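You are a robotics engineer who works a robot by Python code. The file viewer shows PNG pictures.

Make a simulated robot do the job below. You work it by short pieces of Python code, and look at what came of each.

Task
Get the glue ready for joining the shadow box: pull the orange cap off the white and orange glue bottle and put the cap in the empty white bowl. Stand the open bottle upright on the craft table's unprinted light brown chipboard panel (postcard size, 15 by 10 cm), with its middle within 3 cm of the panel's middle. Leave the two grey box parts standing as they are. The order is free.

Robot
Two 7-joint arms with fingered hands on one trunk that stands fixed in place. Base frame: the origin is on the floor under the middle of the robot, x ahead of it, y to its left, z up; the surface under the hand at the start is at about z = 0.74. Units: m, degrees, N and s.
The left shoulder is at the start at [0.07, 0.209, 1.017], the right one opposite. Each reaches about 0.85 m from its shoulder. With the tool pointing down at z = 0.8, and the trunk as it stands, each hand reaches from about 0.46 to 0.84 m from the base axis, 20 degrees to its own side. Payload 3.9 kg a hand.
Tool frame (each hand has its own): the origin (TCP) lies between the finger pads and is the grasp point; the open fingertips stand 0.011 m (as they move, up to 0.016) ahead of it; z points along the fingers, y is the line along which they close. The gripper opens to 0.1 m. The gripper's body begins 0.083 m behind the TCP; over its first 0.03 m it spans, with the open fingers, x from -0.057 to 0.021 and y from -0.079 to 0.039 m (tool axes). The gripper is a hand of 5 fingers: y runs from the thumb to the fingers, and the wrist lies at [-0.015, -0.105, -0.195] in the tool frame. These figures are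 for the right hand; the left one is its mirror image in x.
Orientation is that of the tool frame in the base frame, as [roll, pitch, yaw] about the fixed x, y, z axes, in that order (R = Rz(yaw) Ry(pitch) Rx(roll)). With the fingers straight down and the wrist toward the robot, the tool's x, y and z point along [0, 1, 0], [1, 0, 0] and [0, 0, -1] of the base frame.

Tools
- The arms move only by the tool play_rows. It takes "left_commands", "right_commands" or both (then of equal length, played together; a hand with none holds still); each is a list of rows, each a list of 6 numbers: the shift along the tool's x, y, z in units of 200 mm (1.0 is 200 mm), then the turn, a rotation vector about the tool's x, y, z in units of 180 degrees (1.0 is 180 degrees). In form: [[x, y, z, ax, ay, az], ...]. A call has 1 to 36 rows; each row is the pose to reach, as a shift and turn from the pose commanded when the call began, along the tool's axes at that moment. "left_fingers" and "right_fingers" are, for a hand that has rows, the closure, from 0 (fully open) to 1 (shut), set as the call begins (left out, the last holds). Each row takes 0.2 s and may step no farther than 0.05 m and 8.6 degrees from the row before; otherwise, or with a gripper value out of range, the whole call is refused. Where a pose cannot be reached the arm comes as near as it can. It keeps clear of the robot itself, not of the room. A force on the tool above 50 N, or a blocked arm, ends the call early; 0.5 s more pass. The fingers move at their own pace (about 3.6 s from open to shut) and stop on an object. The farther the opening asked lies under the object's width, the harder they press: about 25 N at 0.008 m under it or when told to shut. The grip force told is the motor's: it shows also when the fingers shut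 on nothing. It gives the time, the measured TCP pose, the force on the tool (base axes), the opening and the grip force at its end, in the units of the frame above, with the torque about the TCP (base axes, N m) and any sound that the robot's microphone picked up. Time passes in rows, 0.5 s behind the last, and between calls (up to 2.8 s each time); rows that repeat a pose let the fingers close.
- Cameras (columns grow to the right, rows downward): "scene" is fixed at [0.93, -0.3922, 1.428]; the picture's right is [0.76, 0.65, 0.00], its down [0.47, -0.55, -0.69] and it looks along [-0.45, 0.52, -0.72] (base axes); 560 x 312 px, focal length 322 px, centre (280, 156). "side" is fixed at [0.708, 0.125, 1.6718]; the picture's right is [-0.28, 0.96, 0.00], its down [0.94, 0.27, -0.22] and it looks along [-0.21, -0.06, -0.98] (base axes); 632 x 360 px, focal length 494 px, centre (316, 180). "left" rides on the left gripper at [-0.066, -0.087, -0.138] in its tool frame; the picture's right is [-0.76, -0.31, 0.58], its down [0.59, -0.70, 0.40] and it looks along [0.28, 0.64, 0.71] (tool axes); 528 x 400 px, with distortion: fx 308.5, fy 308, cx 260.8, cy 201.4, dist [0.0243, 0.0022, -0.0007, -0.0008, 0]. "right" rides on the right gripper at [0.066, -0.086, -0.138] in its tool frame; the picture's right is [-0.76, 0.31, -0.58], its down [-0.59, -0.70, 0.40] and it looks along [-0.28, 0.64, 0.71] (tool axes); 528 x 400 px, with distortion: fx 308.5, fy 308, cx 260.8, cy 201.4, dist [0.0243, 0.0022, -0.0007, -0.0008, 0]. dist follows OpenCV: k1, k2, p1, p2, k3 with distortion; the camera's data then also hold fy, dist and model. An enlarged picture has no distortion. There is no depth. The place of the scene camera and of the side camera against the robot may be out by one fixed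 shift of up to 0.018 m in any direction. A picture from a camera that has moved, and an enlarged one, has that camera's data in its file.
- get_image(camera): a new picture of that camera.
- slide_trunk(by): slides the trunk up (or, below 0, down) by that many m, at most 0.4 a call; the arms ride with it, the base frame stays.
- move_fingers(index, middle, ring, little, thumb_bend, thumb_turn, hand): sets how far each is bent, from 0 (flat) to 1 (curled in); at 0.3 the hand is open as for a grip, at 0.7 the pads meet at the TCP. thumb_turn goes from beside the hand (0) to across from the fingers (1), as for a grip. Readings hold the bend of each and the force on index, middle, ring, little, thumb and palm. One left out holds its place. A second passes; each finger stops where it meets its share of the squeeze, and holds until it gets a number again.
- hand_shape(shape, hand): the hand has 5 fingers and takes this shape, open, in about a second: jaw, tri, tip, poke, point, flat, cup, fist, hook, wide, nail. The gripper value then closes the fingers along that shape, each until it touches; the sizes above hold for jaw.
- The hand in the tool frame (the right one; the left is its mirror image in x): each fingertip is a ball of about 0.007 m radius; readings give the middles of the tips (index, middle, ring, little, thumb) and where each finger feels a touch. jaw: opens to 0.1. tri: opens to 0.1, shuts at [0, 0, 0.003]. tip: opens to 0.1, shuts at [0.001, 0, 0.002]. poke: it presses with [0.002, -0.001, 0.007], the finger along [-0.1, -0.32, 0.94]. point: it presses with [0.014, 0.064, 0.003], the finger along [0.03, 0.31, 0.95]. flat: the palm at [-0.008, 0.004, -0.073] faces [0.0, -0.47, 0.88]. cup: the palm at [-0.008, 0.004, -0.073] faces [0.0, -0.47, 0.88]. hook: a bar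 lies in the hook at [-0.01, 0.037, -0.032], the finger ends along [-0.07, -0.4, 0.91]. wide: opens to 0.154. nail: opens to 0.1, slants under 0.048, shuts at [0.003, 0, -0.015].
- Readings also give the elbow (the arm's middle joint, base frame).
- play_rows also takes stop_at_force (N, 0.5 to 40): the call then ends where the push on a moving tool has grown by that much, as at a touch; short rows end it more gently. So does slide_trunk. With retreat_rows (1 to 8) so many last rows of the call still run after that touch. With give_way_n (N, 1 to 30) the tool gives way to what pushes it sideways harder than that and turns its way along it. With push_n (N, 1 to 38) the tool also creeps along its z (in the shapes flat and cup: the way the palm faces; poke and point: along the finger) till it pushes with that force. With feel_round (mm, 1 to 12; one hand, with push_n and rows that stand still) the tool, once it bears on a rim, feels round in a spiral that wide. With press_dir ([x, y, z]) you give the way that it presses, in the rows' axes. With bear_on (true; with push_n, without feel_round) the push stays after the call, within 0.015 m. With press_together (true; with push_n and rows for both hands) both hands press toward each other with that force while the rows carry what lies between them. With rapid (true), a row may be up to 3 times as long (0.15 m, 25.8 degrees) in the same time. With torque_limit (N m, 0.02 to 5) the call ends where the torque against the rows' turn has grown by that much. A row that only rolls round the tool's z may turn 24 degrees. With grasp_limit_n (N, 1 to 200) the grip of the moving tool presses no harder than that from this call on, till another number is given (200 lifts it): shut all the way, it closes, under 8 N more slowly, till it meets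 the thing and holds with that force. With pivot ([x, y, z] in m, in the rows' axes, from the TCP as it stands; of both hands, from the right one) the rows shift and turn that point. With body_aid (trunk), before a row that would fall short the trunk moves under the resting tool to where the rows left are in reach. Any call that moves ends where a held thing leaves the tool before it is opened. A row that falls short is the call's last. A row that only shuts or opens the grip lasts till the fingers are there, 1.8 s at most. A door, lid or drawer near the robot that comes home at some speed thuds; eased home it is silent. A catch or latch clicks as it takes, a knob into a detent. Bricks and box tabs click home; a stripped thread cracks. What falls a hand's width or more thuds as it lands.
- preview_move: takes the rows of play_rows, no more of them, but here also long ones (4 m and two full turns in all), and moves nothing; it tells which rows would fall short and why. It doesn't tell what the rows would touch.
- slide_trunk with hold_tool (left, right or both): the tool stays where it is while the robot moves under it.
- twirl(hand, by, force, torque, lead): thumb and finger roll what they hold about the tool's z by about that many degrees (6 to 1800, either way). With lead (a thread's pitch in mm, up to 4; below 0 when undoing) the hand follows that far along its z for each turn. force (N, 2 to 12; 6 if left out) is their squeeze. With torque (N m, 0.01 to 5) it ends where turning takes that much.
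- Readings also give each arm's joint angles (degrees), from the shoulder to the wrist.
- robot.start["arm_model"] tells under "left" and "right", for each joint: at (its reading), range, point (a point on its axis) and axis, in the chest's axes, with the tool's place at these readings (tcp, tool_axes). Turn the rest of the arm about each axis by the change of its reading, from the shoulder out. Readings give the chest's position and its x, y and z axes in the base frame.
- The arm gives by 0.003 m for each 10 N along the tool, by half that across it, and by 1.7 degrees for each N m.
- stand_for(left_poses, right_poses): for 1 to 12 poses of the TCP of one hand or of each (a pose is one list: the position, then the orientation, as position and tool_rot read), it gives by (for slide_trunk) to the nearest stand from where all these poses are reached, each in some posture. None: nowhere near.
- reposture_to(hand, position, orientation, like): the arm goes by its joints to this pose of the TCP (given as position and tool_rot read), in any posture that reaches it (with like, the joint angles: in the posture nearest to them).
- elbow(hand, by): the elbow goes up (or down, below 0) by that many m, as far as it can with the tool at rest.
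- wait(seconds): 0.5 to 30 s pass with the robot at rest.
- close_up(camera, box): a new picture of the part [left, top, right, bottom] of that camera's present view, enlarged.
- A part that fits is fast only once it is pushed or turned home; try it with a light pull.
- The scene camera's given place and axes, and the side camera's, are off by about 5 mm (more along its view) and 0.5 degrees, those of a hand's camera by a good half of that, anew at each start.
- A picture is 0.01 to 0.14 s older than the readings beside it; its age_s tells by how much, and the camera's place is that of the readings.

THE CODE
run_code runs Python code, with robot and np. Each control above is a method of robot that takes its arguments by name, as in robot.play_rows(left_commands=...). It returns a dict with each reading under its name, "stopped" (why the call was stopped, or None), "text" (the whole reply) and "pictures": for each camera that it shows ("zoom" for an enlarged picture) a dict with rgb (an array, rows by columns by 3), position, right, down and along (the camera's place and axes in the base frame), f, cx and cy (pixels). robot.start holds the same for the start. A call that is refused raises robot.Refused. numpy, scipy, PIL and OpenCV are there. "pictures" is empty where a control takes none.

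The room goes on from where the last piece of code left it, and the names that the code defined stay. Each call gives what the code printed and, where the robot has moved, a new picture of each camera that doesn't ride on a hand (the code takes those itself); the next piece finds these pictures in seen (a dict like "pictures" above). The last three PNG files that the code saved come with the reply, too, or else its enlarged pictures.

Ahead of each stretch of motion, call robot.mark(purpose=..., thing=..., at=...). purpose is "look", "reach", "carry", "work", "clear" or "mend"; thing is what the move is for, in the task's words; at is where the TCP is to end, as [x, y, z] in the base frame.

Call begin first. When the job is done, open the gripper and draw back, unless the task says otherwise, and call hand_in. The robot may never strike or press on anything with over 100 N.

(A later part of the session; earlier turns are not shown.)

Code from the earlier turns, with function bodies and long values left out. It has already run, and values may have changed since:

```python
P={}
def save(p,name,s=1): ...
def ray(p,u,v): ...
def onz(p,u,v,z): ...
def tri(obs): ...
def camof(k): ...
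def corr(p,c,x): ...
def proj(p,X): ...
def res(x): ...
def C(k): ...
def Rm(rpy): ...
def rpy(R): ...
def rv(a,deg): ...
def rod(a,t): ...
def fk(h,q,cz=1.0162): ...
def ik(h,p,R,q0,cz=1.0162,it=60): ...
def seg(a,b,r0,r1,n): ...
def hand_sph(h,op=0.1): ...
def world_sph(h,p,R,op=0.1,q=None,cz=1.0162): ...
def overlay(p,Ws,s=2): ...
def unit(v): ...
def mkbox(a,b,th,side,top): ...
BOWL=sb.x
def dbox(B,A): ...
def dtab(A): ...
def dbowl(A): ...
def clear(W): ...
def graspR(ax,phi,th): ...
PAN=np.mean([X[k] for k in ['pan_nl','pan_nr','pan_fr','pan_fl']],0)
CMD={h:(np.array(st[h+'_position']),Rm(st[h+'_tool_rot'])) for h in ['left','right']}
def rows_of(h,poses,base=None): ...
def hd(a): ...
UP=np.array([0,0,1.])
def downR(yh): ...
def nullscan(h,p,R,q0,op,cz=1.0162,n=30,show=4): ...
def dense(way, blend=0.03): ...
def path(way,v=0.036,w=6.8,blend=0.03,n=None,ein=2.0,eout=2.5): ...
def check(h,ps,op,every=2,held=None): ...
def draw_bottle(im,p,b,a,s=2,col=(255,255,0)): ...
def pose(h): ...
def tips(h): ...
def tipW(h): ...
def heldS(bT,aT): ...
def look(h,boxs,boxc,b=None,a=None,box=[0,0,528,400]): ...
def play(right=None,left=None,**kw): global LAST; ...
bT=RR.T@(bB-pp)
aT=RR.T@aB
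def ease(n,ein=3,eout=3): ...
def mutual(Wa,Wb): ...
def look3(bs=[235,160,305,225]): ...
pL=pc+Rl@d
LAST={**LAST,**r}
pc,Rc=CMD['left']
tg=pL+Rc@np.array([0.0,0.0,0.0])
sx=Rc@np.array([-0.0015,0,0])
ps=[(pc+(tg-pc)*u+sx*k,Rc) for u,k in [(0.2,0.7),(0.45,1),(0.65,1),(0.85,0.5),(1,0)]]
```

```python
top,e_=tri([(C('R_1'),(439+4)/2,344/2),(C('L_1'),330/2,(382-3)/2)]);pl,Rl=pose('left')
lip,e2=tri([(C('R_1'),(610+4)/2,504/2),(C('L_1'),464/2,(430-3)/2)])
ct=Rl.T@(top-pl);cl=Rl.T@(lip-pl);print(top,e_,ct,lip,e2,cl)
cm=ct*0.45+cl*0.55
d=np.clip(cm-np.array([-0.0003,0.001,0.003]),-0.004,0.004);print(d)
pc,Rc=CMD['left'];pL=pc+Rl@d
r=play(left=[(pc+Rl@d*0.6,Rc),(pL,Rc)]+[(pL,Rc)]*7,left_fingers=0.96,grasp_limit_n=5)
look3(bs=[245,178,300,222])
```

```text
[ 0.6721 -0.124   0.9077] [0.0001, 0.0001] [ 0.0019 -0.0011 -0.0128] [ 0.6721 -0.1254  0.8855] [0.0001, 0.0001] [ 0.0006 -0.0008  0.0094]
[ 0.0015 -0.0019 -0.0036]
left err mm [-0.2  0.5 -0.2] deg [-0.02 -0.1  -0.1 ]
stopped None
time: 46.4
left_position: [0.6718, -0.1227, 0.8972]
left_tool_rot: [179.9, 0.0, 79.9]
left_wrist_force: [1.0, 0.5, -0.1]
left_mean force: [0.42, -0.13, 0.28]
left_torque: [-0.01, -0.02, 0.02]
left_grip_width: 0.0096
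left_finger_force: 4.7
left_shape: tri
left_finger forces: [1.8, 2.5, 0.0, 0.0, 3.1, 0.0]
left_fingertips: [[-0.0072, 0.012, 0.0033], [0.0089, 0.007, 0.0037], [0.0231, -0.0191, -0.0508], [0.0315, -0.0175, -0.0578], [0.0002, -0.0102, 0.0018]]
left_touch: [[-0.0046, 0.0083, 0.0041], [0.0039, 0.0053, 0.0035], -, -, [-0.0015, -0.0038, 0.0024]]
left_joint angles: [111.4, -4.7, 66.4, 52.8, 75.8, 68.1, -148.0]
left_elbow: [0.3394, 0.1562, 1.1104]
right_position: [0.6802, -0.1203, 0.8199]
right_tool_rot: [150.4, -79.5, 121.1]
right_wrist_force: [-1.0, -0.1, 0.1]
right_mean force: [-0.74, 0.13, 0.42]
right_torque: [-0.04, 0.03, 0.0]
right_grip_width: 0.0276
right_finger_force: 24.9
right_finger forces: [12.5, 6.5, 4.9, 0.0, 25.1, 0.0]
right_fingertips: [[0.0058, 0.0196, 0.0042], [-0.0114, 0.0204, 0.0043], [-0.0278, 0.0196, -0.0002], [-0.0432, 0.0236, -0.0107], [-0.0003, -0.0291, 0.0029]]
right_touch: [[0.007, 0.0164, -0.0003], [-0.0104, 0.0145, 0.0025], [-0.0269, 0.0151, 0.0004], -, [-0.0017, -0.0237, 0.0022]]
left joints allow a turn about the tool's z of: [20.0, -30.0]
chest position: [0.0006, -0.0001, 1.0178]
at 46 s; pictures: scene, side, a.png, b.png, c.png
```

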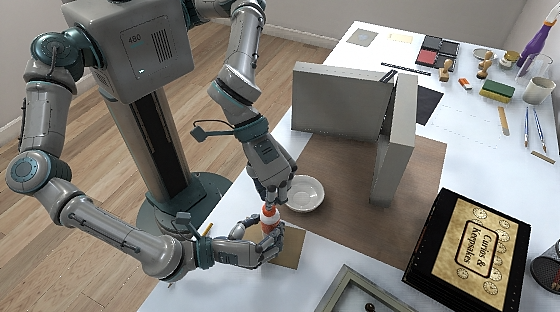

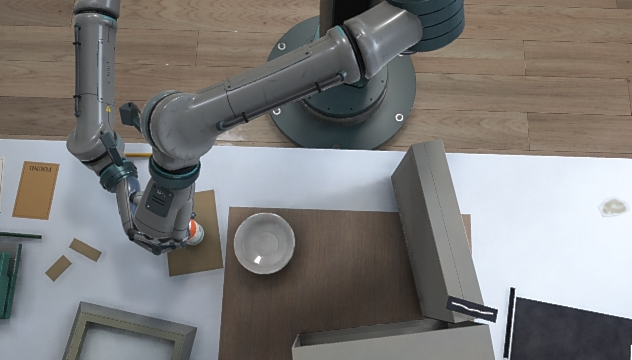

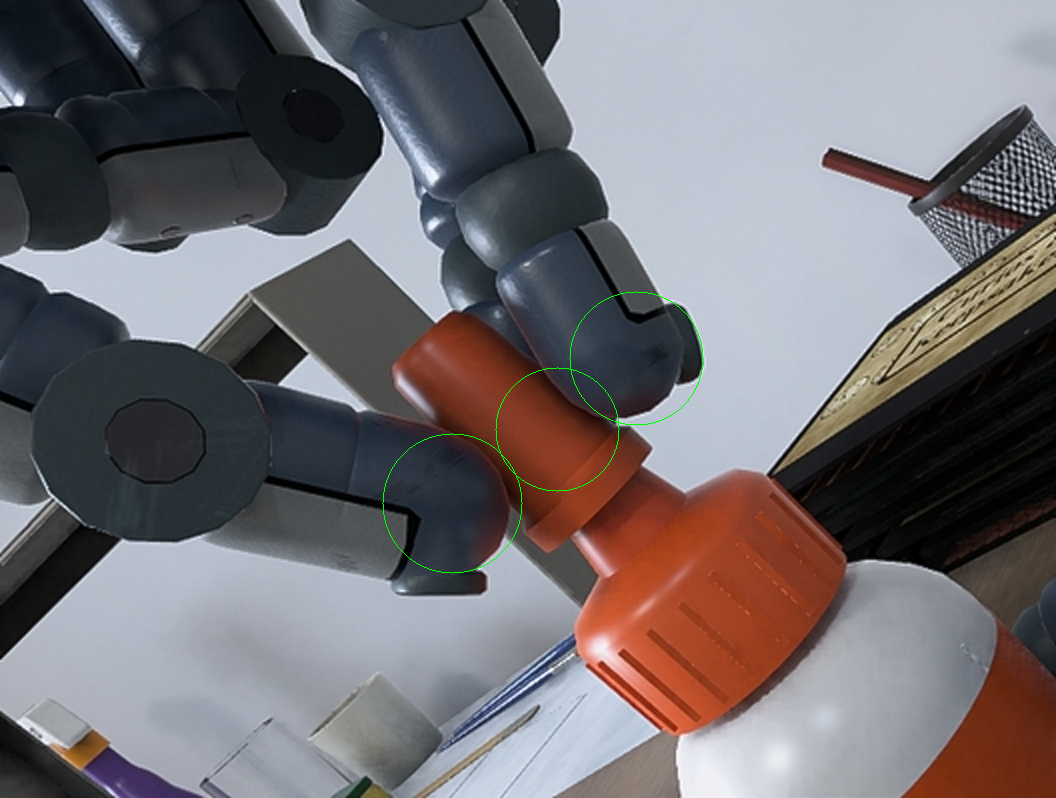

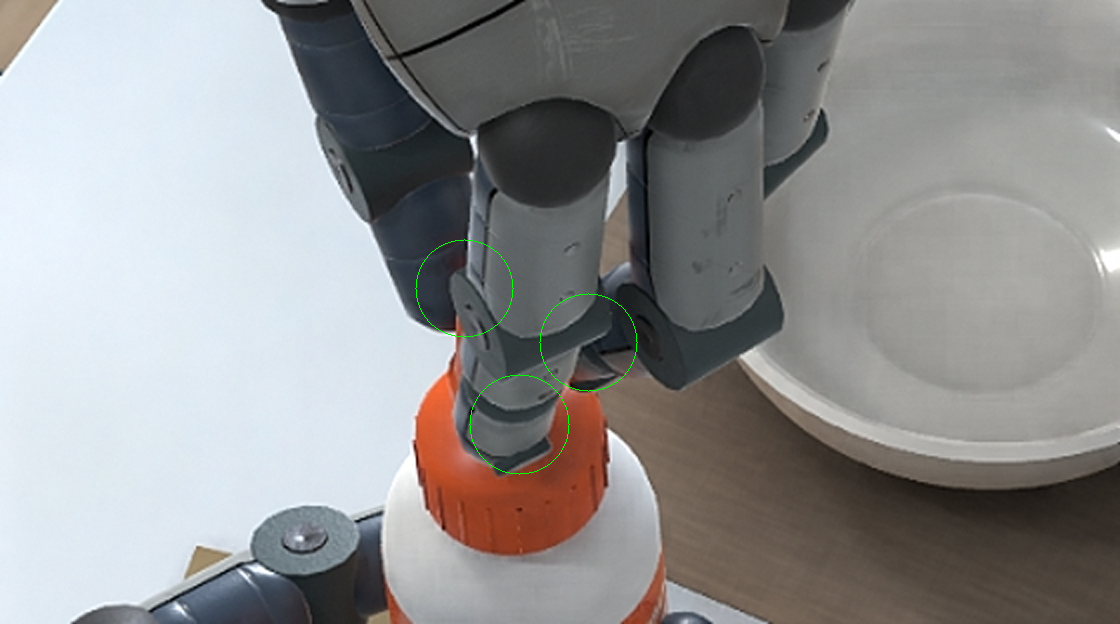

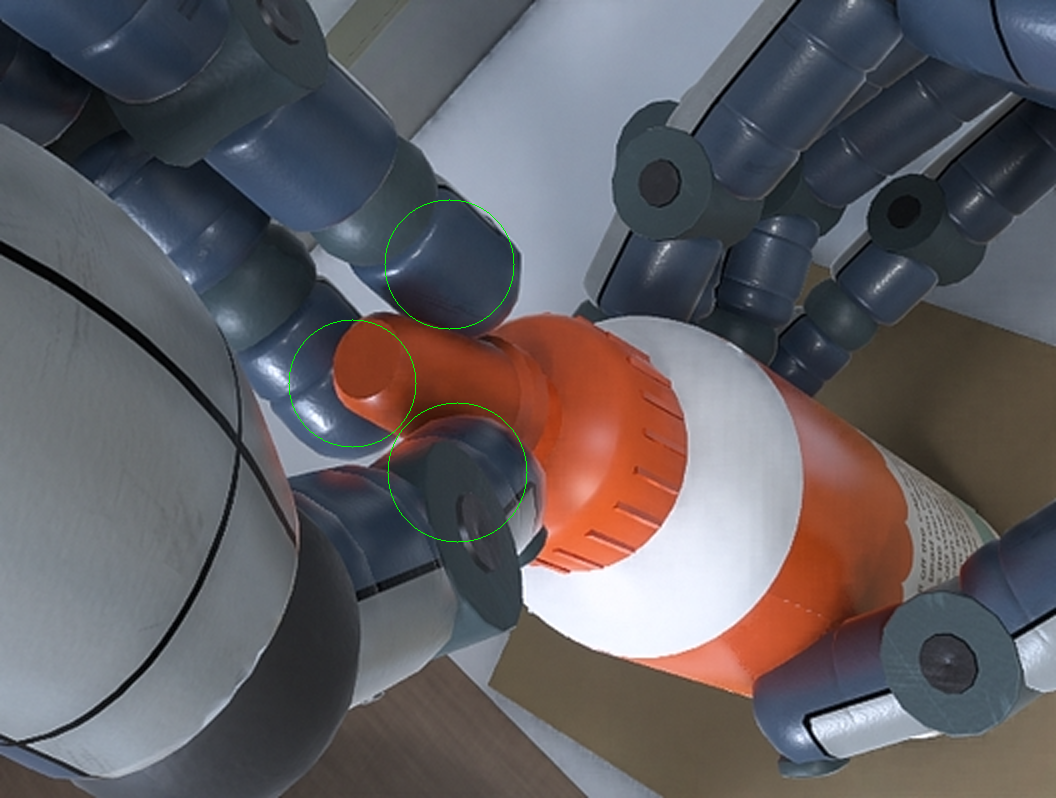

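```python
pc,Rc=CMD['left']
robot.mark(purpose='work',thing='orange cap',at=[float(v) for v in pc+UP*0.032])
HIDE=('chest','trunk','right_bend','right_shape','right_joint','right_elbow','right joints','left_bend','right_fingertips','right_touch')
r=play(left=[(pc+UP*d,Rc) for d in [0.001,0.003,0.006,0.009,0.011]])
f=r['left_finger forces']
if min(f[0],f[1],f[4])>0.5 and not r['stopped']:
    r=play(left=[(pc+UP*d,Rc) for d in [0.014,0.019,0.025,0.030,0.032]])
look3(bs=[240,165,305,225])
```

```text
left err mm [-1.2  0.6  0.7] deg [-0.12 -0.08 -0.1 ]
stopped None
time: 47.8
left_position: [0.6708, -0.1226, 0.9091]
left_tool_rot: [179.9, 0.1, 79.9]
left_wrist_force: [-0.8, -0.7, -0.2]
left_torque: [0.02, -0.01, -0.01]
left_grip_width: 0.0095
left_finger_force: 4.7
left_shape: tri
left_finger forces: [1.8, 2.1, 0.0, 0.1, 3.7, 0.1]
left_fingertips: [[-0.0083, 0.0124, 0.0032], [0.0089, 0.007, 0.0037], [0.0224, -0.0192, -0.0518], [0.0322, -0.0169, -0.0604], [0.0002, -0.0102, 0.0018]]
left_touch: [[-0.0048, 0.008, 0.0045], [0.0041, 0.0045, 0.0036], -, -, [-0.002, -0.0042, 0.0032]]
left_joint angles: [112.1, -4.9, 66.8, 51.9, 76.4, 69.1, -149.4]
left_elbow: [0.3362, 0.1552, 1.1142]
right_position: [0.6803, -0.1204, 0.8198]
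right_tool_rot: [150.9, -79.5, 120.6]
right_wrist_force: [-0.3, -0.1, 0.5]
right_torque: [0.03, 0.0, 0.03]
right_grip_width: 0.0276
right_finger_force: 24.7
right_finger forces: [12.7, 6.6, 4.8, 0.1, 24.7, 0.1]
left joints allow a turn about the tool's z of: [10.0, -30.0]
left err mm [0.4 1.  1.7] deg [-0.12 -0.08 -0.1 ]
stopped None
time: 49.0
left_position: [0.6724, -0.1222, 0.9311]
left_tool_rot: [179.9, 0.1, 79.9]
left_wrist_force: [0.4, 0.5, 0.3]
left_torque: [-0.04, -0.01, -0.01]
left_grip_width: 0.0095
left_finger_force: 5.1
left_shape: tri
left_finger forces: [1.7, 2.1, 0.1, 0.0, 3.5, 0.1]
left_fingertips: [[-0.0083, 0.0124, 0.0032], [0.0089, 0.007, 0.0037], [0.0224, -0.0192, -0.0518], [0.0322, -0.0169, -0.0604], [0.0002, -0.0102, 0.0018]]
left_touch: [[-0.0057, 0.0081, 0.0037], [0.004, 0.0052, 0.0039], -, -, [-0.0025, -0.0038, 0.0031]]
left_joint angles: [113.5, -5.9, 67.7, 49.2, 77.6, 71.5, -152.7]
left_elbow: [0.3351, 0.1537, 1.1233]
right_position: [0.6803, -0.1204, 0.8198]
right_tool_rot: [150.9, -79.5, 120.6]
right_wrist_force: [-0.9, -0.1, 0.9]
right_torque: [-0.01, 0.02, 0.01]
right_grip_width: 0.0276
right_finger_force: 25.0
right_finger forces: [12.8, 6.6, 4.9, 0.1, 24.9, 0.1]
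left joints allow a turn about the tool's z of: [10.0, -30.0]
at 49 s; pictures: scene, side, a.png, b.png, c.png
```

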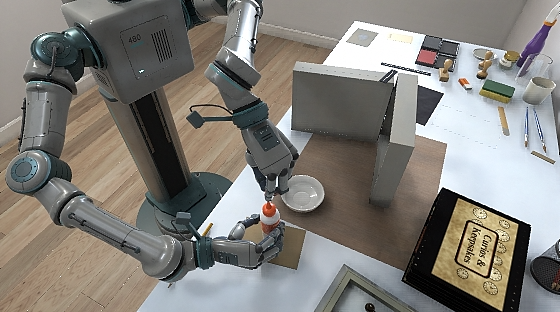

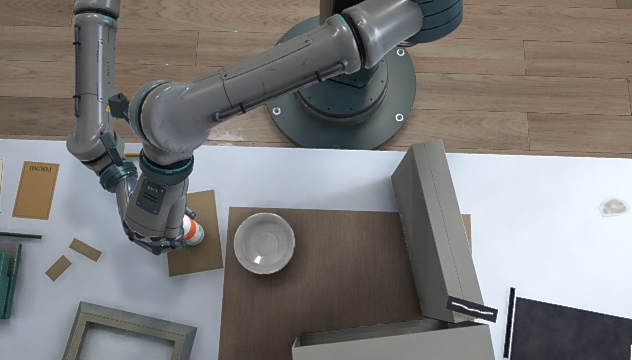

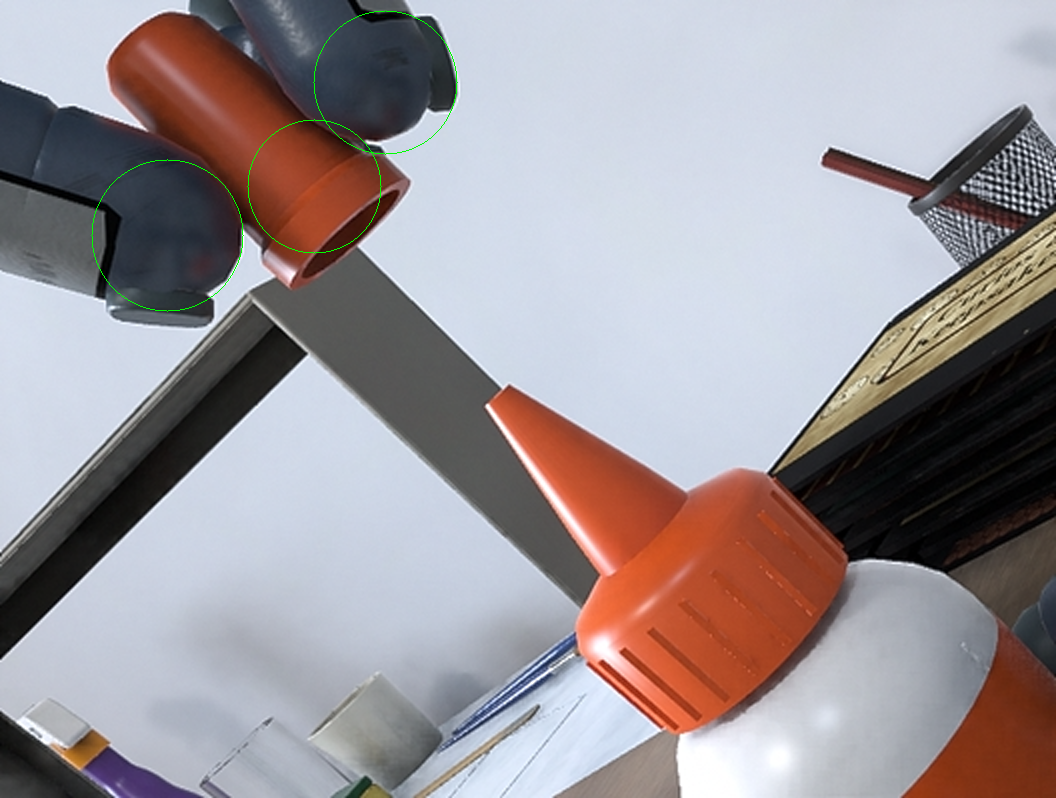

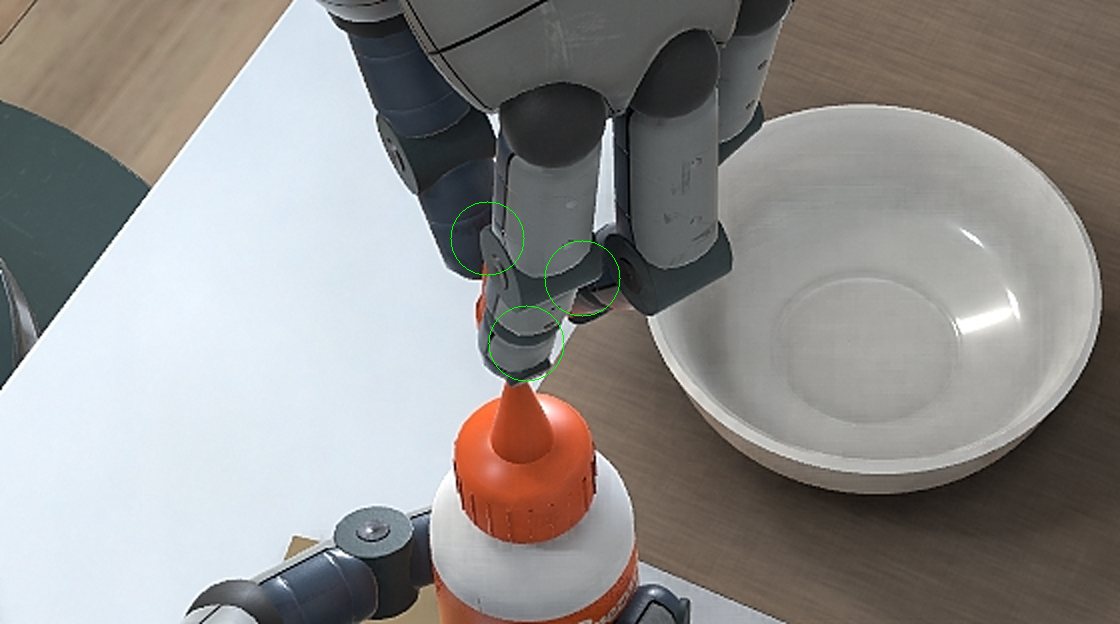

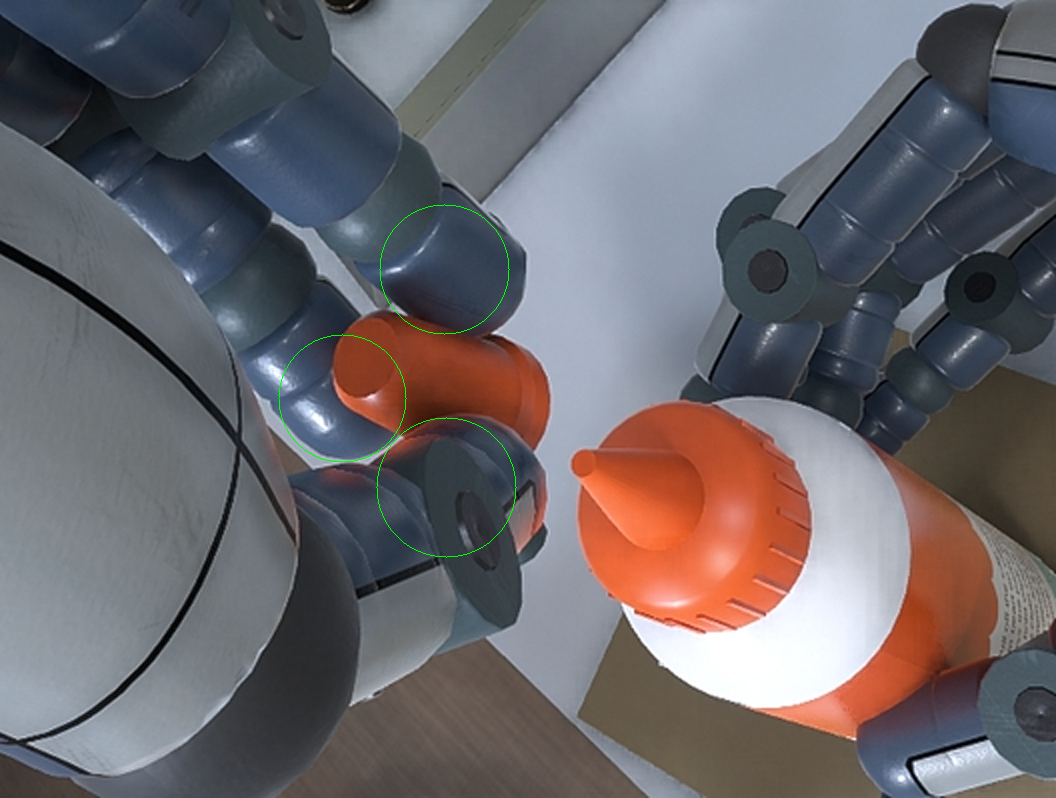

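```python
Wr=world_sph('right',*pose('right'),0.04,LAST['right_joint angles']);pp,RR=pose('right');Wr['bottle']=np.c_[heldS(bT,aT)[:,:3]@RR.T+pp,heldS(bT,aT)[:,3]]
for yh,phi in [(-10,0),(5,0),(15,0),(15,8),(25,5)]:
    R=downR(yh)@rv([1,0,0],phi);p=np.r_[BOWL[:2],0.764]-hd(yh)*0.005
    q,e=ik('left',p,R,LAST['left_joint angles']);W=world_sph('left',p,R,0.02,q)
    print(yh,phi,q.round(),fk('left',q)[2][3],clear(W),mutual(W,Wr))
Rbw=downR(15)@rv([1,0,0],4);pbw=np.r_[BOWL[:2],0.7635]-hd(15)*0.006
nullscan('left',pbw,Rbw,LAST['left_joint angles'],0.02,n=12,show=2)
```

```text
-10 0 [ 107.   20.   57.   82.   61.   51. -128.] [0.3415 0.2827 1.0837] {'A': (24, 'fore'), 'B': (108, 'fing'), 'T': (9, 'fing'), 'bowl': (-27, 'fing')} (np.float64(0.091), 'fing', 'bottle')
5 0 [ 109.   14.   53.   81.   59.   60. -114.] [0.3445 0.2551 1.095 ] {'A': (44, 'fore'), 'B': (114, 'fing'), 'T': (9, 'fing'), 'bowl': (-27, 'fing')} (np.float64(0.096), 'fing', 'bottle')
15 0 [ 110.   10.   52.   78.   59.   66. -107.] [0.3464 0.2348 1.098 ] {'A': (58, 'fore'), 'B': (117, 'fing'), 'T': (9, 'fing'), 'bowl': (-27, 'fing')} (np.float64(0.079), 'cam', 'bottle')
15 8 [ 107.   10.   55.   71.   68.   69. -120.] [0.3498 0.234  1.0856] {'A': (51, 'fore'), 'B': (112, 'fing'), 'T': (6, 'fing'), 'bowl': (-29, 'fing')} (np.float64(0.07), 'cam', 'bottle')
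25 5 [ 108.    6.   53.   70.   66.   74. -109.] [0.3495 0.217  1.0906] {'A': (63, 'fore'), 'B': (118, 'fing'), 'T': (7, 'fing'), 'bowl': (-28, 'fing')} (np.float64(0.056), 'cam', 'bottle')
1 [ 106.   12.   58.   75.   59.   71. -115.] [0.3499 0.243  1.0809] {'A': (46, 'fore'), 'B': (115, 'fing'), 'T': (7, 'fing'), 'bowl': (-29, 'fing')}
1 [ 100.   15.   66.   75.   50.   77. -118.] [0.3526 0.2555 1.0566] {'A': (28, 'fore'), 'B': (115, 'fing'), 'T': (7, 'fing'), 'bowl': (-29, 'fing')}
1 [  94.   17.   75.   75.   40.   83. -123.] [0.3535 0.2641 1.0311] {'A': (12, 'fore'), 'B': (115, 'fing'), 'T': (7, 'fing'), 'bowl': (-29, 'fing')}
1 [  88.   18.   84.   75.   31.   89. -128.] [0.3527 0.2687 1.005 ] {'A': (-2, 'fore'), 'B': (115, 'fing'), 'T': (7, 'fing'), 'bowl': (-29, 'fing')}
1 [  82.   18.   93.   75.   22.   94. -133.] [0.3502 0.2694 0.9789] {'A': (-9, 'fore'), 'B': (115, 'fing'), 'T': (7, 'fing'), 'bowl': (-29, 'fing')}
1 [  76.   17.  102.   75.   13.   99. -139.] [0.3462 0.2662 0.9532] {'A': (-8, 'fore'), 'B': (115, 'fing'), 'T': (7, 'fing'), 'bowl': (-29, 'fing')}
-1 [ 111.    8.   50.   75.   69.   64. -112.] [0.3454 0.2267 1.1032] {'A': (63, 'fore'), 'B': (115, 'fing'), 'T': (7, 'fing'), 'bowl': (-29, 'fing')}
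-1 [ 116.    4.   42.   75.   79.   57. -110.] [0.3392 0.2071 1.1224] {'A': (80, 'fore'), 'B': (115, 'fing'), 'T': (7, 'fing'), 'bowl': (-29, 'fing')}
-1 [ 120.   -1.   34.   75.   90.   51. -109.] [0.3316 0.1849 1.1379] {'A': (96, 'fore'), 'B': (115, 'fing'), 'T': (7, 'fing'), 'bowl': (-29, 'fing')}
-1 [ 123.   -7.   27.   75.  101.   45. -110.] [0.323  0.1615 1.149 ] {'A': (110, 'fore'), 'B': (115, 'fing'), 'T': (7, 'fing'), 'bowl': (-29, 'fing')}
-1 [ 125.  -12.   21.   75.  113.   40. -112.] [0.3139 0.1382 1.1555] {'A': (123, 'fore'), 'B': (115, 'fing'), 'T': (7, 'fing'), 'bowl': (-29, 'fing')}
-1 [ 127.  -17.   15.   75.  126.   35. -116.] [0.3051 0.1165 1.158 ] {'A': (133, 'fore'), 'B': (115, 'fing'), 'T': (7, 'fing'), 'bowl': (-29, 'fing')}
at 49 s; pictures: none, as the robot has not moved
```

```python
Rbw=downR(15);pbw=np.r_[BOWL[:2],0.7635]-hd(15)*0.005
pc,Rc=CMD['left']
ps=path([CMD['left'],(np.array([0.664,-0.065,0.932]),downR(0)),(pbw+UP*0.085,Rbw),(pbw,Rbw)],v=0.02,w=4,blend=0.02,ein=3,eout=5)
check('left',ps,0.015,every=3)
q=LAST['left_joint angles'];ms=[]
for p,R in ps:
    q,_=ik('left',p,R,q);ms.append(float(mutual(world_sph('left',p,R,0.015,q),Wr)[0]))
print(ms)
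robot.mark(purpose='carry',thing='orange cap',at=[float(v) for v in pbw])
r=play(left=ps)
look('left',[160,180,360,295],[255,150,355,230])
```

```text
0 [ 0.672 -0.12   0.93 ] [ 114.   -5.   67.   50.   77.   71. -152.] 0.0 {'A': (150, 'fore'), 'B': (205, 'fing'), 'T': (175, 'thumb'), 'bowl': (154, 'fing')}
3 [ 0.665 -0.075  0.93 ] [ 118.    2.   65.   61.   74.   73. -141.] 0.0 {'A': (152, 'fore'), 'B': (166, 'fing'), 'T': (175, 'thumb'), 'bowl': (142, 'fing')}
6 [ 0.659 -0.03   0.895] [ 119.    8.   60.   72.   70.   73. -128.] 0.0 {'A': (136, 'fore'), 'B': (135, 'fing'), 'T': (140, 'fing'), 'bowl': (105, 'fing')}
9 [0.653 0.007 0.85 ] [ 118.   11.   56.   78.   65.   72. -117.] 0.0 {'A': (108, 'fore'), 'B': (120, 'fing'), 'T': (95, 'thumb'), 'bowl': (60, 'thumb')}
12 [0.652 0.013 0.795] [ 113.   11.   54.   79.   61.   69. -110.] 0.0 {'A': (74, 'fore'), 'B': (118, 'fing'), 'T': (40, 'fing'), 'bowl': (4, 'fing')}
15 [0.652 0.013 0.765] [ 110.   10.   52.   78.   58.   67. -107.] 0.0 {'A': (58, 'fore'), 'B': (118, 'fing'), 'T': (11, 'fing'), 'bowl': (-25, 'fing')}
16 [0.652 0.013 0.764] [ 109.   10.   52.   78.   58.   67. -107.] 0.0 {'A': (57, 'fore'), 'B': (118, 'fing'), 'T': (9, 'thumb'), 'bowl': (-27, 'thumb')}
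every row is in reach
left fingertips at the last pose, as now bent (base frame): [[0.665, 0.008, 0.761], [0.657, 0.024, 0.76], [0.627, 0.031, 0.816], [0.627, 0.04, 0.824], [0.642, 0.011, 0.762]]
[0.014, 0.015, 0.022, 0.037, 0.05, 0.061, 0.07, 0.081, 0.091, 0.101, 0.105, 0.095, 0.088, 0.085, 0.082, 0.08, 0.079]
left err mm [-1.2  0.3  0.1] deg [ 0.07  0.12 -0.4 ]
stopped None
time: 52.7
left_position: [0.651, 0.0135, 0.7636]
left_tool_rot: [-179.9, -0.1, 104.6]
left_wrist_force: [-0.8, 0.2, 0.2]
left_torque: [0.01, -0.03, 0.0]
left_grip_width: 0.0095
left_finger_force: 4.9
left_shape: tri
left_finger forces: [1.6, 2.6, 0.0, 0.0, 3.8, 0.1]
left_fingertips: [[-0.0083, 0.0124, 0.0032], [0.0089, 0.0086, 0.0041], [0.023, -0.0195, -0.0524], [0.0322, -0.0169, -0.0604], [0.0002, -0.0102, 0.0018]]
left_touch: [[-0.0053, 0.0077, 0.0039], [0.0038, 0.0051, 0.0033], -, -, [-0.0022, -0.0036, 0.0032]]
left_joint angles: [109.9, 10.1, 52.1, 78.5, 58.6, 66.4, -106.7]
left_elbow: [0.347, 0.2359, 1.0982]
right_position: [0.6804, -0.1202, 0.8198]
right_tool_rot: [150.2, -79.6, 121.4]
right_wrist_force: [0.4, 0.7, 0.1]
right_torque: [0.01, 0.04, 0.0]
right_grip_width: 0.0264
right_finger_force: 24.8
right_finger forces: [12.8, 6.7, 4.8, 0.0, 24.1, 0.1]
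left joints allow a turn about the tool's z of: [50.0, -60.0]
at 53 s; pictures: scene, side, a.png, b.png, c.png
```

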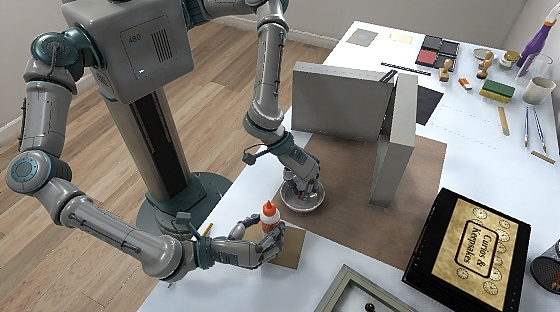

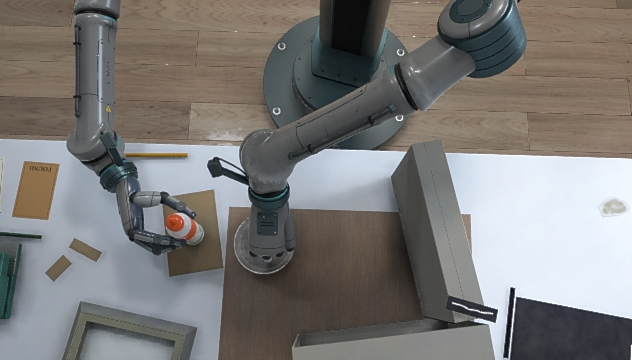

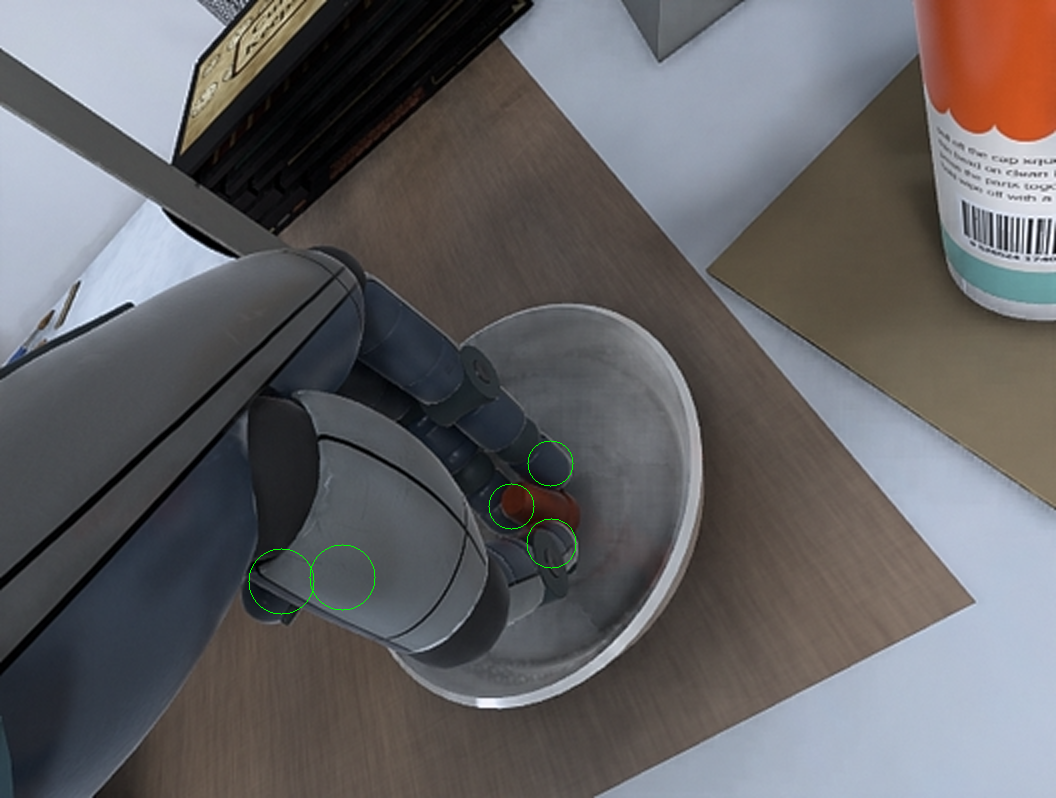

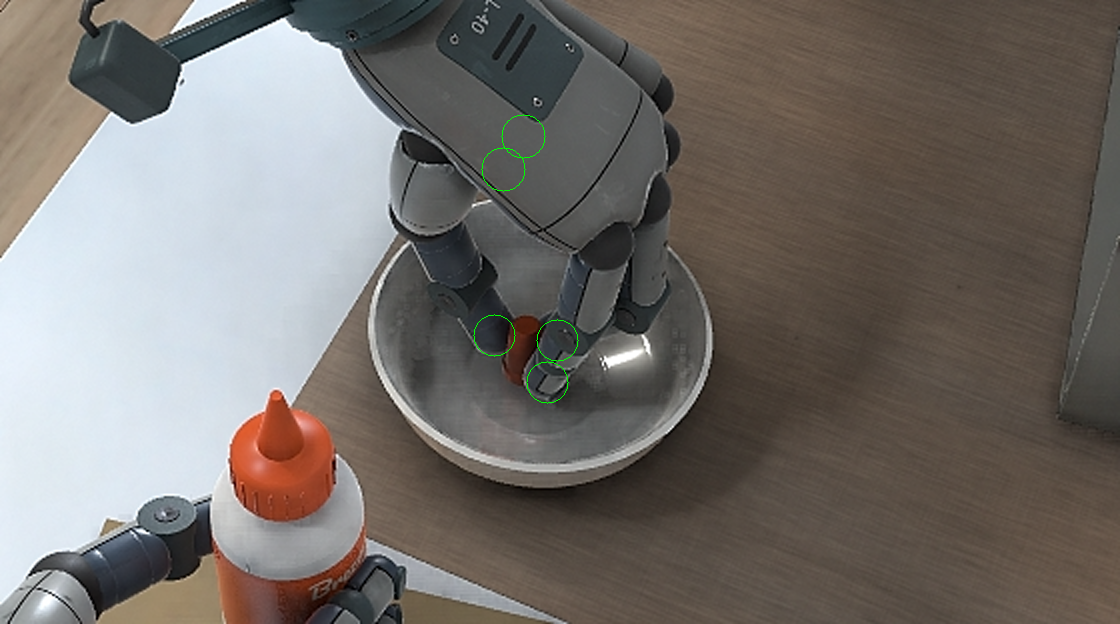

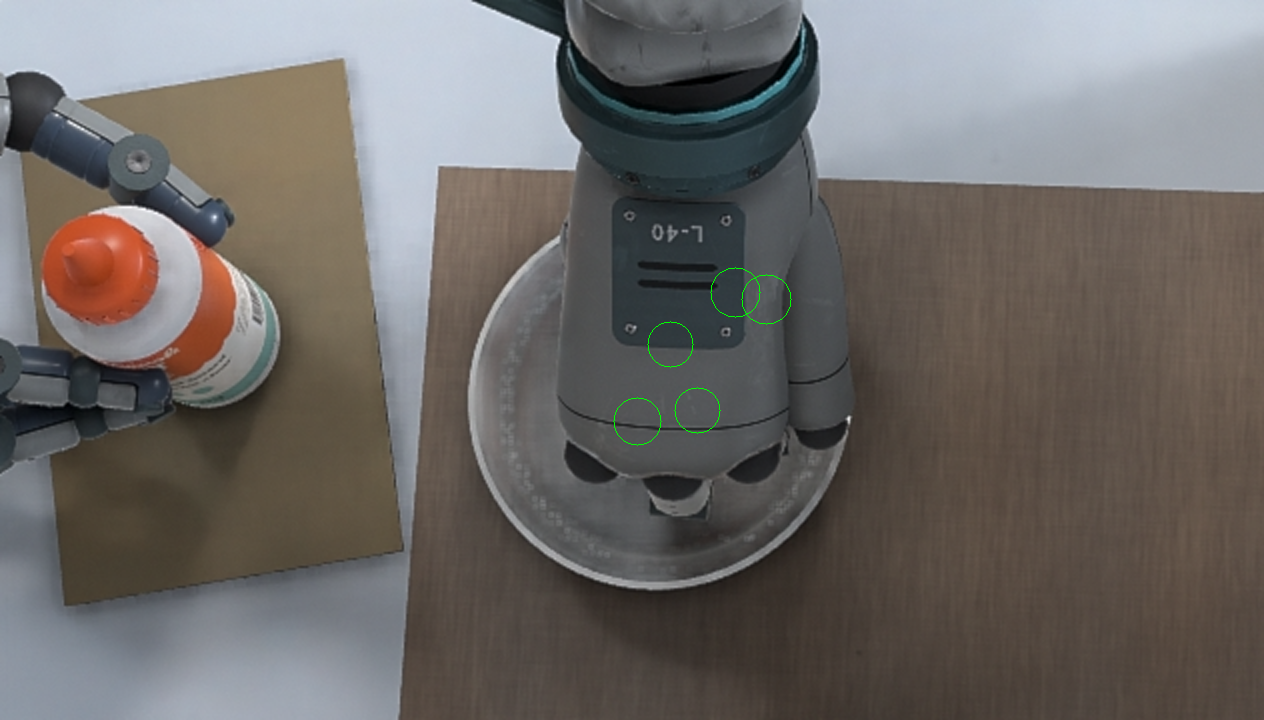

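```python
pr,Rr=CMD['right'];pl,Rl=CMD['left']
back=-Rr[:,2]
endR=pr+back*0.11+np.array([-0.04,0,0.035]);endL=pl+np.array([-0.03,0.015,0.18])
robot.mark(purpose='clear',thing='orange cap and glue bottle',at=[float(v) for v in endL])
n=7
HIDE=('chest','trunk','right_bend','right_shape','right joints','left_bend','left joints')
r=play(right=[(pr,Rr)]*n,left=[(pl+UP*d,Rl) for d in [0,0,0,0,0.003,0.010,0.018]],left_fingers=0.70,right_fingers=0.0)
look('left',[120,180,320,295],[225,160,345,265])
```

```text
right err mm [-0.5 -0.6 -1.1] deg [-0.33 -0.24  0.4 ]
left err mm [-0.1  0.8  2.5] deg [-0.1  -0.03 -0.2 ]
stopped None
time: 55.5
left_position: [0.6521, 0.014, 0.784]
left_tool_rot: [-180.0, 0.1, 104.8]
left_wrist_force: [-0.5, 0.7, -0.5]
left_torque: [-0.01, 0.04, -0.02]
left_grip_width: 0.0313
left_finger_force: 0.1
left_shape: tri
left_finger forces: [0.1, 0.0, 0.0, 0.0, 0.0, 0.1]
left_fingertips: [[-0.0085, 0.0222, 0.0042], [0.0078, 0.0219, 0.0038], [0.023, -0.016, -0.0415], [0.0331, -0.0157, -0.0491], [-0.0001, -0.0236, 0.0028]]
left_joint angles: [111.9, 10.7, 52.8, 79.1, 60.1, 67.6, -108.7]
left_elbow: [0.3466, 0.2382, 1.1073]
right_position: [0.6802, -0.1204, 0.8199]
right_tool_rot: [150.4, -79.5, 121.1]
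right_wrist_force: [-0.3, 0.0, -0.9]
right_torque: [0.02, -0.03, -0.03]
right_grip_width: 0.1
right_finger_force: 0.1
right_finger forces: [0.1, 0.0, 0.0, 0.0, 0.1, 0.0]
right_fingertips: [[0.0061, 0.0559, 0.0001], [-0.0112, 0.0556, 0.0036], [-0.0265, 0.0577, -0.0004], [-0.0429, 0.0544, -0.0211], [-0.0002, -0.058, 0.0032]]
right_joint angles: [53.6, 44.6, 117.2, 66.2, -5.6, -42.9, -9.4]
right_elbow: [0.2601, -0.3907, 0.897]
at 56 s; pictures: scene, side, a.png, b.png, c.png
```

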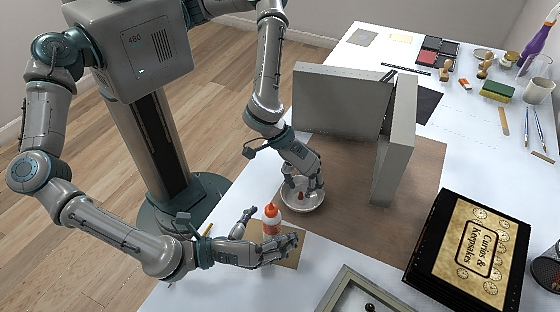

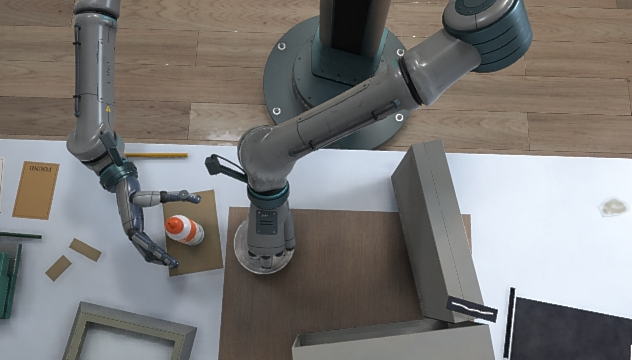

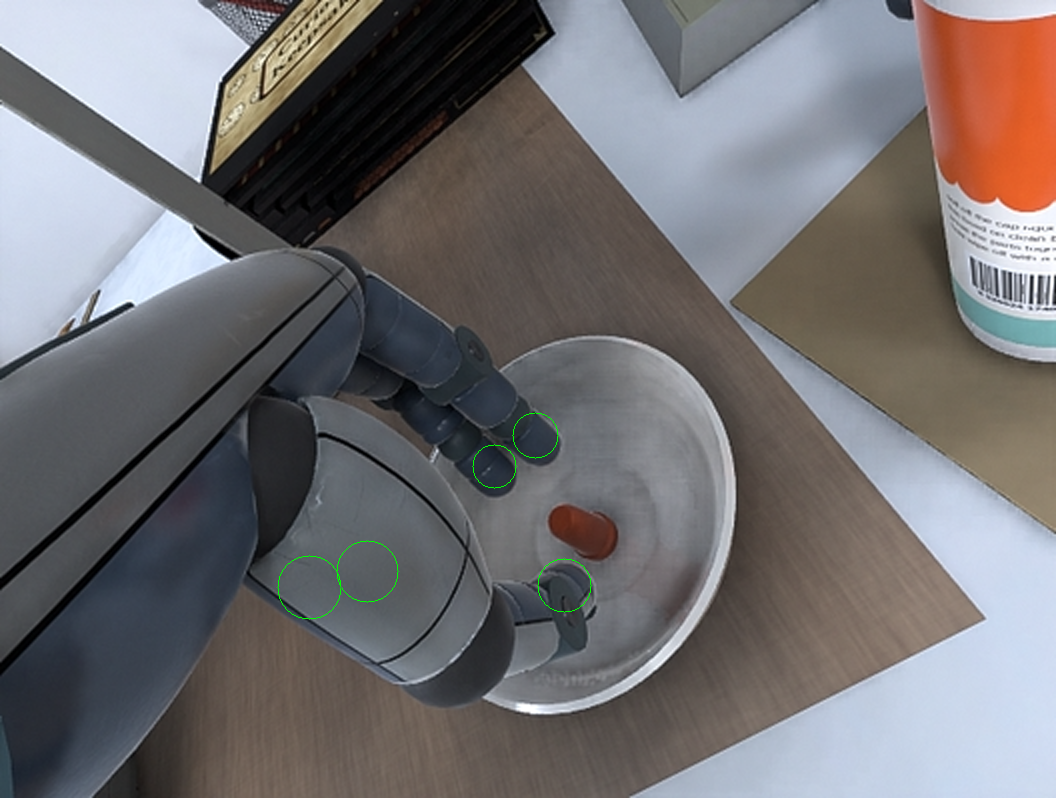

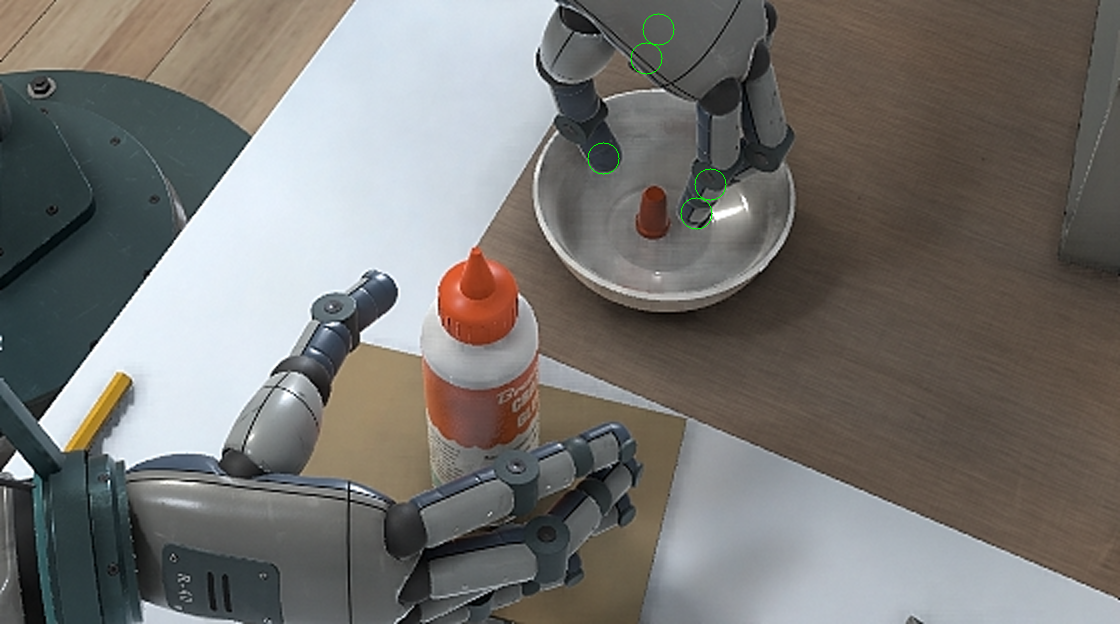

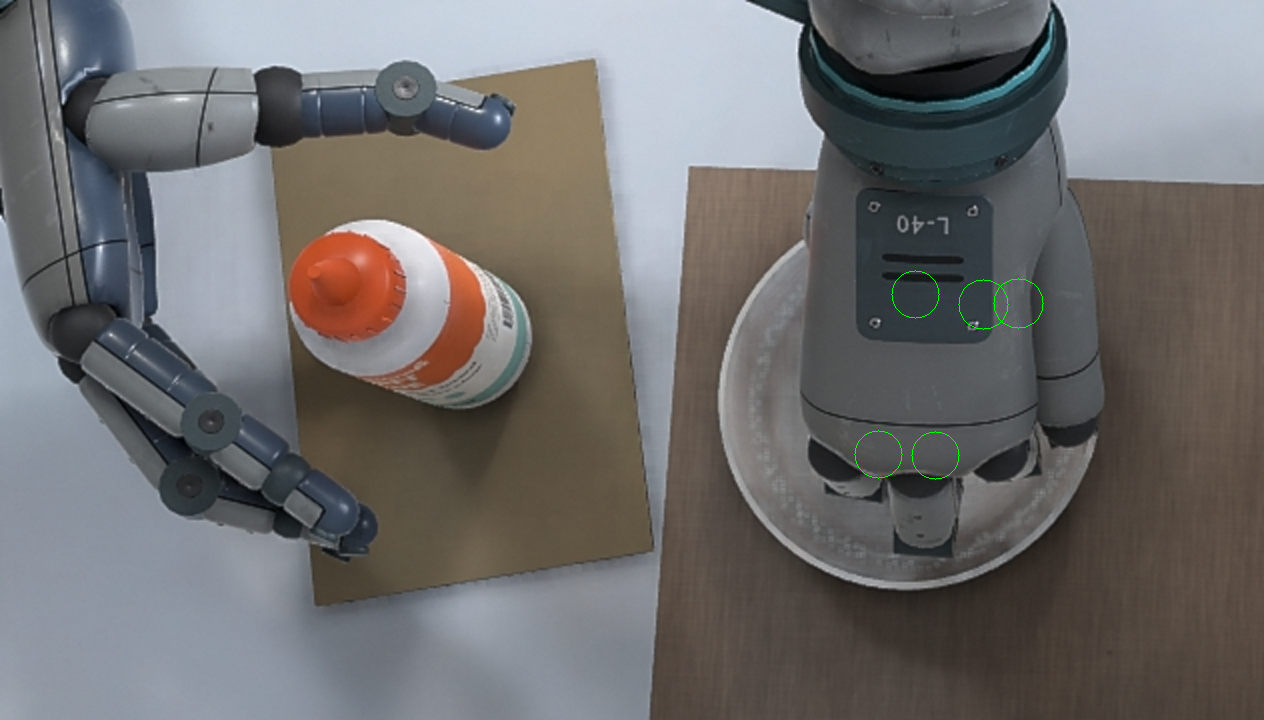

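```python
pr,Rr=CMD['right'];pl,Rl=CMD['left']
endR=pr+back*0.12+np.array([-0.035,0,0.035]);endL=np.array([0.60,0.02,0.96])
psR=path([(pr,Rr),(pr+back*0.06,Rr),(endR,Rr)],n=10,blend=0.015)
psL=path([(pl,Rl),(pl+UP*0.07,Rl),(endL,Rl)],n=10,blend=0.02)
bot={'bottle':np.array([[0.676,-0.124,0.743+h,rr] for h,rr in [(0.02,0.022),(0.04,0.022),(0.06,0.022),(0.08,0.022),(0.1,0.022),(0.127,0.015),(0.15,0.008)]])}
ok=True
for h,pss in [('right',psR),('left',psL)]:
    check(h,pss,0.1,every=5)
    m=[float(mutual(world_sph(h,p,R,0.1),bot)[0]) for p,R in pss];print(m);ok&=min(m)>0.015
assert ok
r=play(right=psR,left=psL,left_fingers=0.0)
P['side_f']=robot.close_up(camera='side',box=[130,180,320,288])['pictures']['zoom']
P['scene_f']=robot.close_up(camera='scene',box=[190,165,385,275])['pictures']['zoom']
save(draw_bottle(overlay(C('side_f'),[]),C('side_f'),PAN,UP),'a.png');save(P['scene_f'],'b.png',2)
now=robot.close_up(camera='scene',box=[250,50,460,220])['pictures']['zoom']
save(((now['rgb'].astype(int)+P['scene_w']['rgb'])//2).astype(np.uint8),'c.png',2)
```

```text
0 [ 0.681 -0.124  0.822] [ 53.  45. 117.  66.  -5. -43.  -9.] 0.0 {'A': (355, 'thumb'), 'B': (237, 'fing'), 'T': (37, 'fing'), 'bowl': (87, 'thumb')}
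5 [ 0.668 -0.202  0.847] [ 54.  53. 119.  66.  -2. -52.  -4.] 0.0 {'A': (422, 'thumb'), 'B': (316, 'fing'), 'T': (63, 'fing'), 'bowl': (170, 'thumb')}
9 [ 0.647 -0.238  0.874] [ 54.  60. 120.  70.   1. -55.  -1.] 0.0 {'A': (450, 'thumb'), 'B': (355, 'fing'), 'T': (89, 'fing'), 'bowl': (211, 'fing')}
every row is in reach
right fingertips at the last pose, as now bent (base frame): [[0.702, -0.237, 0.883], [0.704, -0.236, 0.865], [0.707, -0.242, 0.851], [0.704, -0.265, 0.838], [0.589, -0.239, 0.867]]
[0.022, 0.024, 0.031, 0.042, 0.054, 0.061, 0.069, 0.078, 0.085, 0.088]
0 [0.652 0.013 0.788] [ 112.   11.   53.   79.   60.   68. -109.] 0.0 {'A': (70, 'fore'), 'B': (101, 'fing'), 'T': (35, 'fing'), 'bowl': (0, 'fing')}
5 [0.629 0.016 0.9  ] [ 125.   15.   57.   84.   67.   77. -118.] 0.0 {'A': (145, 'fore'), 'B': (121, 'fing'), 'T': (147, 'fing'), 'bowl': (112, 'fing')}
9 [0.6  0.02 0.96] [ 133.   17.   59.   89.   71.   83. -123.] 0.0 {'A': (188, 'fing'), 'B': (147, 'fing'), 'T': (208, 'fing'), 'bowl': (172, 'fing')}
every row is in reach
left fingertips at the last pose, as now bent (base frame): [[0.623, 0.018, 0.957], [0.619, 0.034, 0.957], [0.578, 0.039, 1.002], [0.575, 0.049, 1.01], [0.577, 0.015, 0.958]]
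[0.087, 0.095, 0.108, 0.118, 0.124, 0.13, 0.137, 0.145, 0.151, 0.153]
right err mm [-1.3 -0.3 -1.1] deg [-0.33 -0.24  0.4 ]
left err mm [-2.  -0.4  1.5] deg [-0.1  -0.03 -0.2 ]
stopped None
time: 58.0
left_position: [0.598, 0.0196, 0.9615]
left_tool_rot: [-180.0, 0.1, 104.8]
left_wrist_force: [-0.4, 0.0, 0.1]
left_torque: [0.0, 0.01, 0.04]
left_grip_width: 0.0996
left_finger_force: 0.1
left_shape: tri
left_finger forces: [0.0, 0.1, 0.1, 0.0, 0.1, 0.0]
left_fingertips: [[-0.0092, 0.055, -0.0011], [0.0072, 0.0563, 0.0037], [0.023, -0.016, -0.0415], [0.0331, -0.0157, -0.0491], [-0.0002, -0.0581, 0.0031]]
left_joint angles: [133.4, 17.4, 58.8, 88.7, 71.4, 82.4, -123.1]
left_elbow: [0.2871, 0.2728, 1.2023]
right_position: [0.6459, -0.2387, 0.8732]
right_tool_rot: [150.4, -79.5, 121.1]
right_wrist_force: [-0.6, 0.2, 0.5]
right_torque: [0.01, -0.02, 0.0]
right_grip_width: 0.1
right_finger_force: 0.1
right_finger forces: [0.0, 0.1, 0.1, 0.0, 0.0, 0.0]
right_fingertips: [[0.0061, 0.0559, 0.0001], [-0.0112, 0.0556, 0.0036], [-0.0265, 0.0577, -0.0004], [-0.0429, 0.0544, -0.0211], [-0.0002, -0.058, 0.0032]]
right_joint angles: [55.3, 60.6, 118.0, 70.1, 2.3, -55.6, -2.2]
right_elbow: [0.2103, -0.4494, 0.937]
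at 58 s; pictures: scene, side, a.png, b.png, c.png
```

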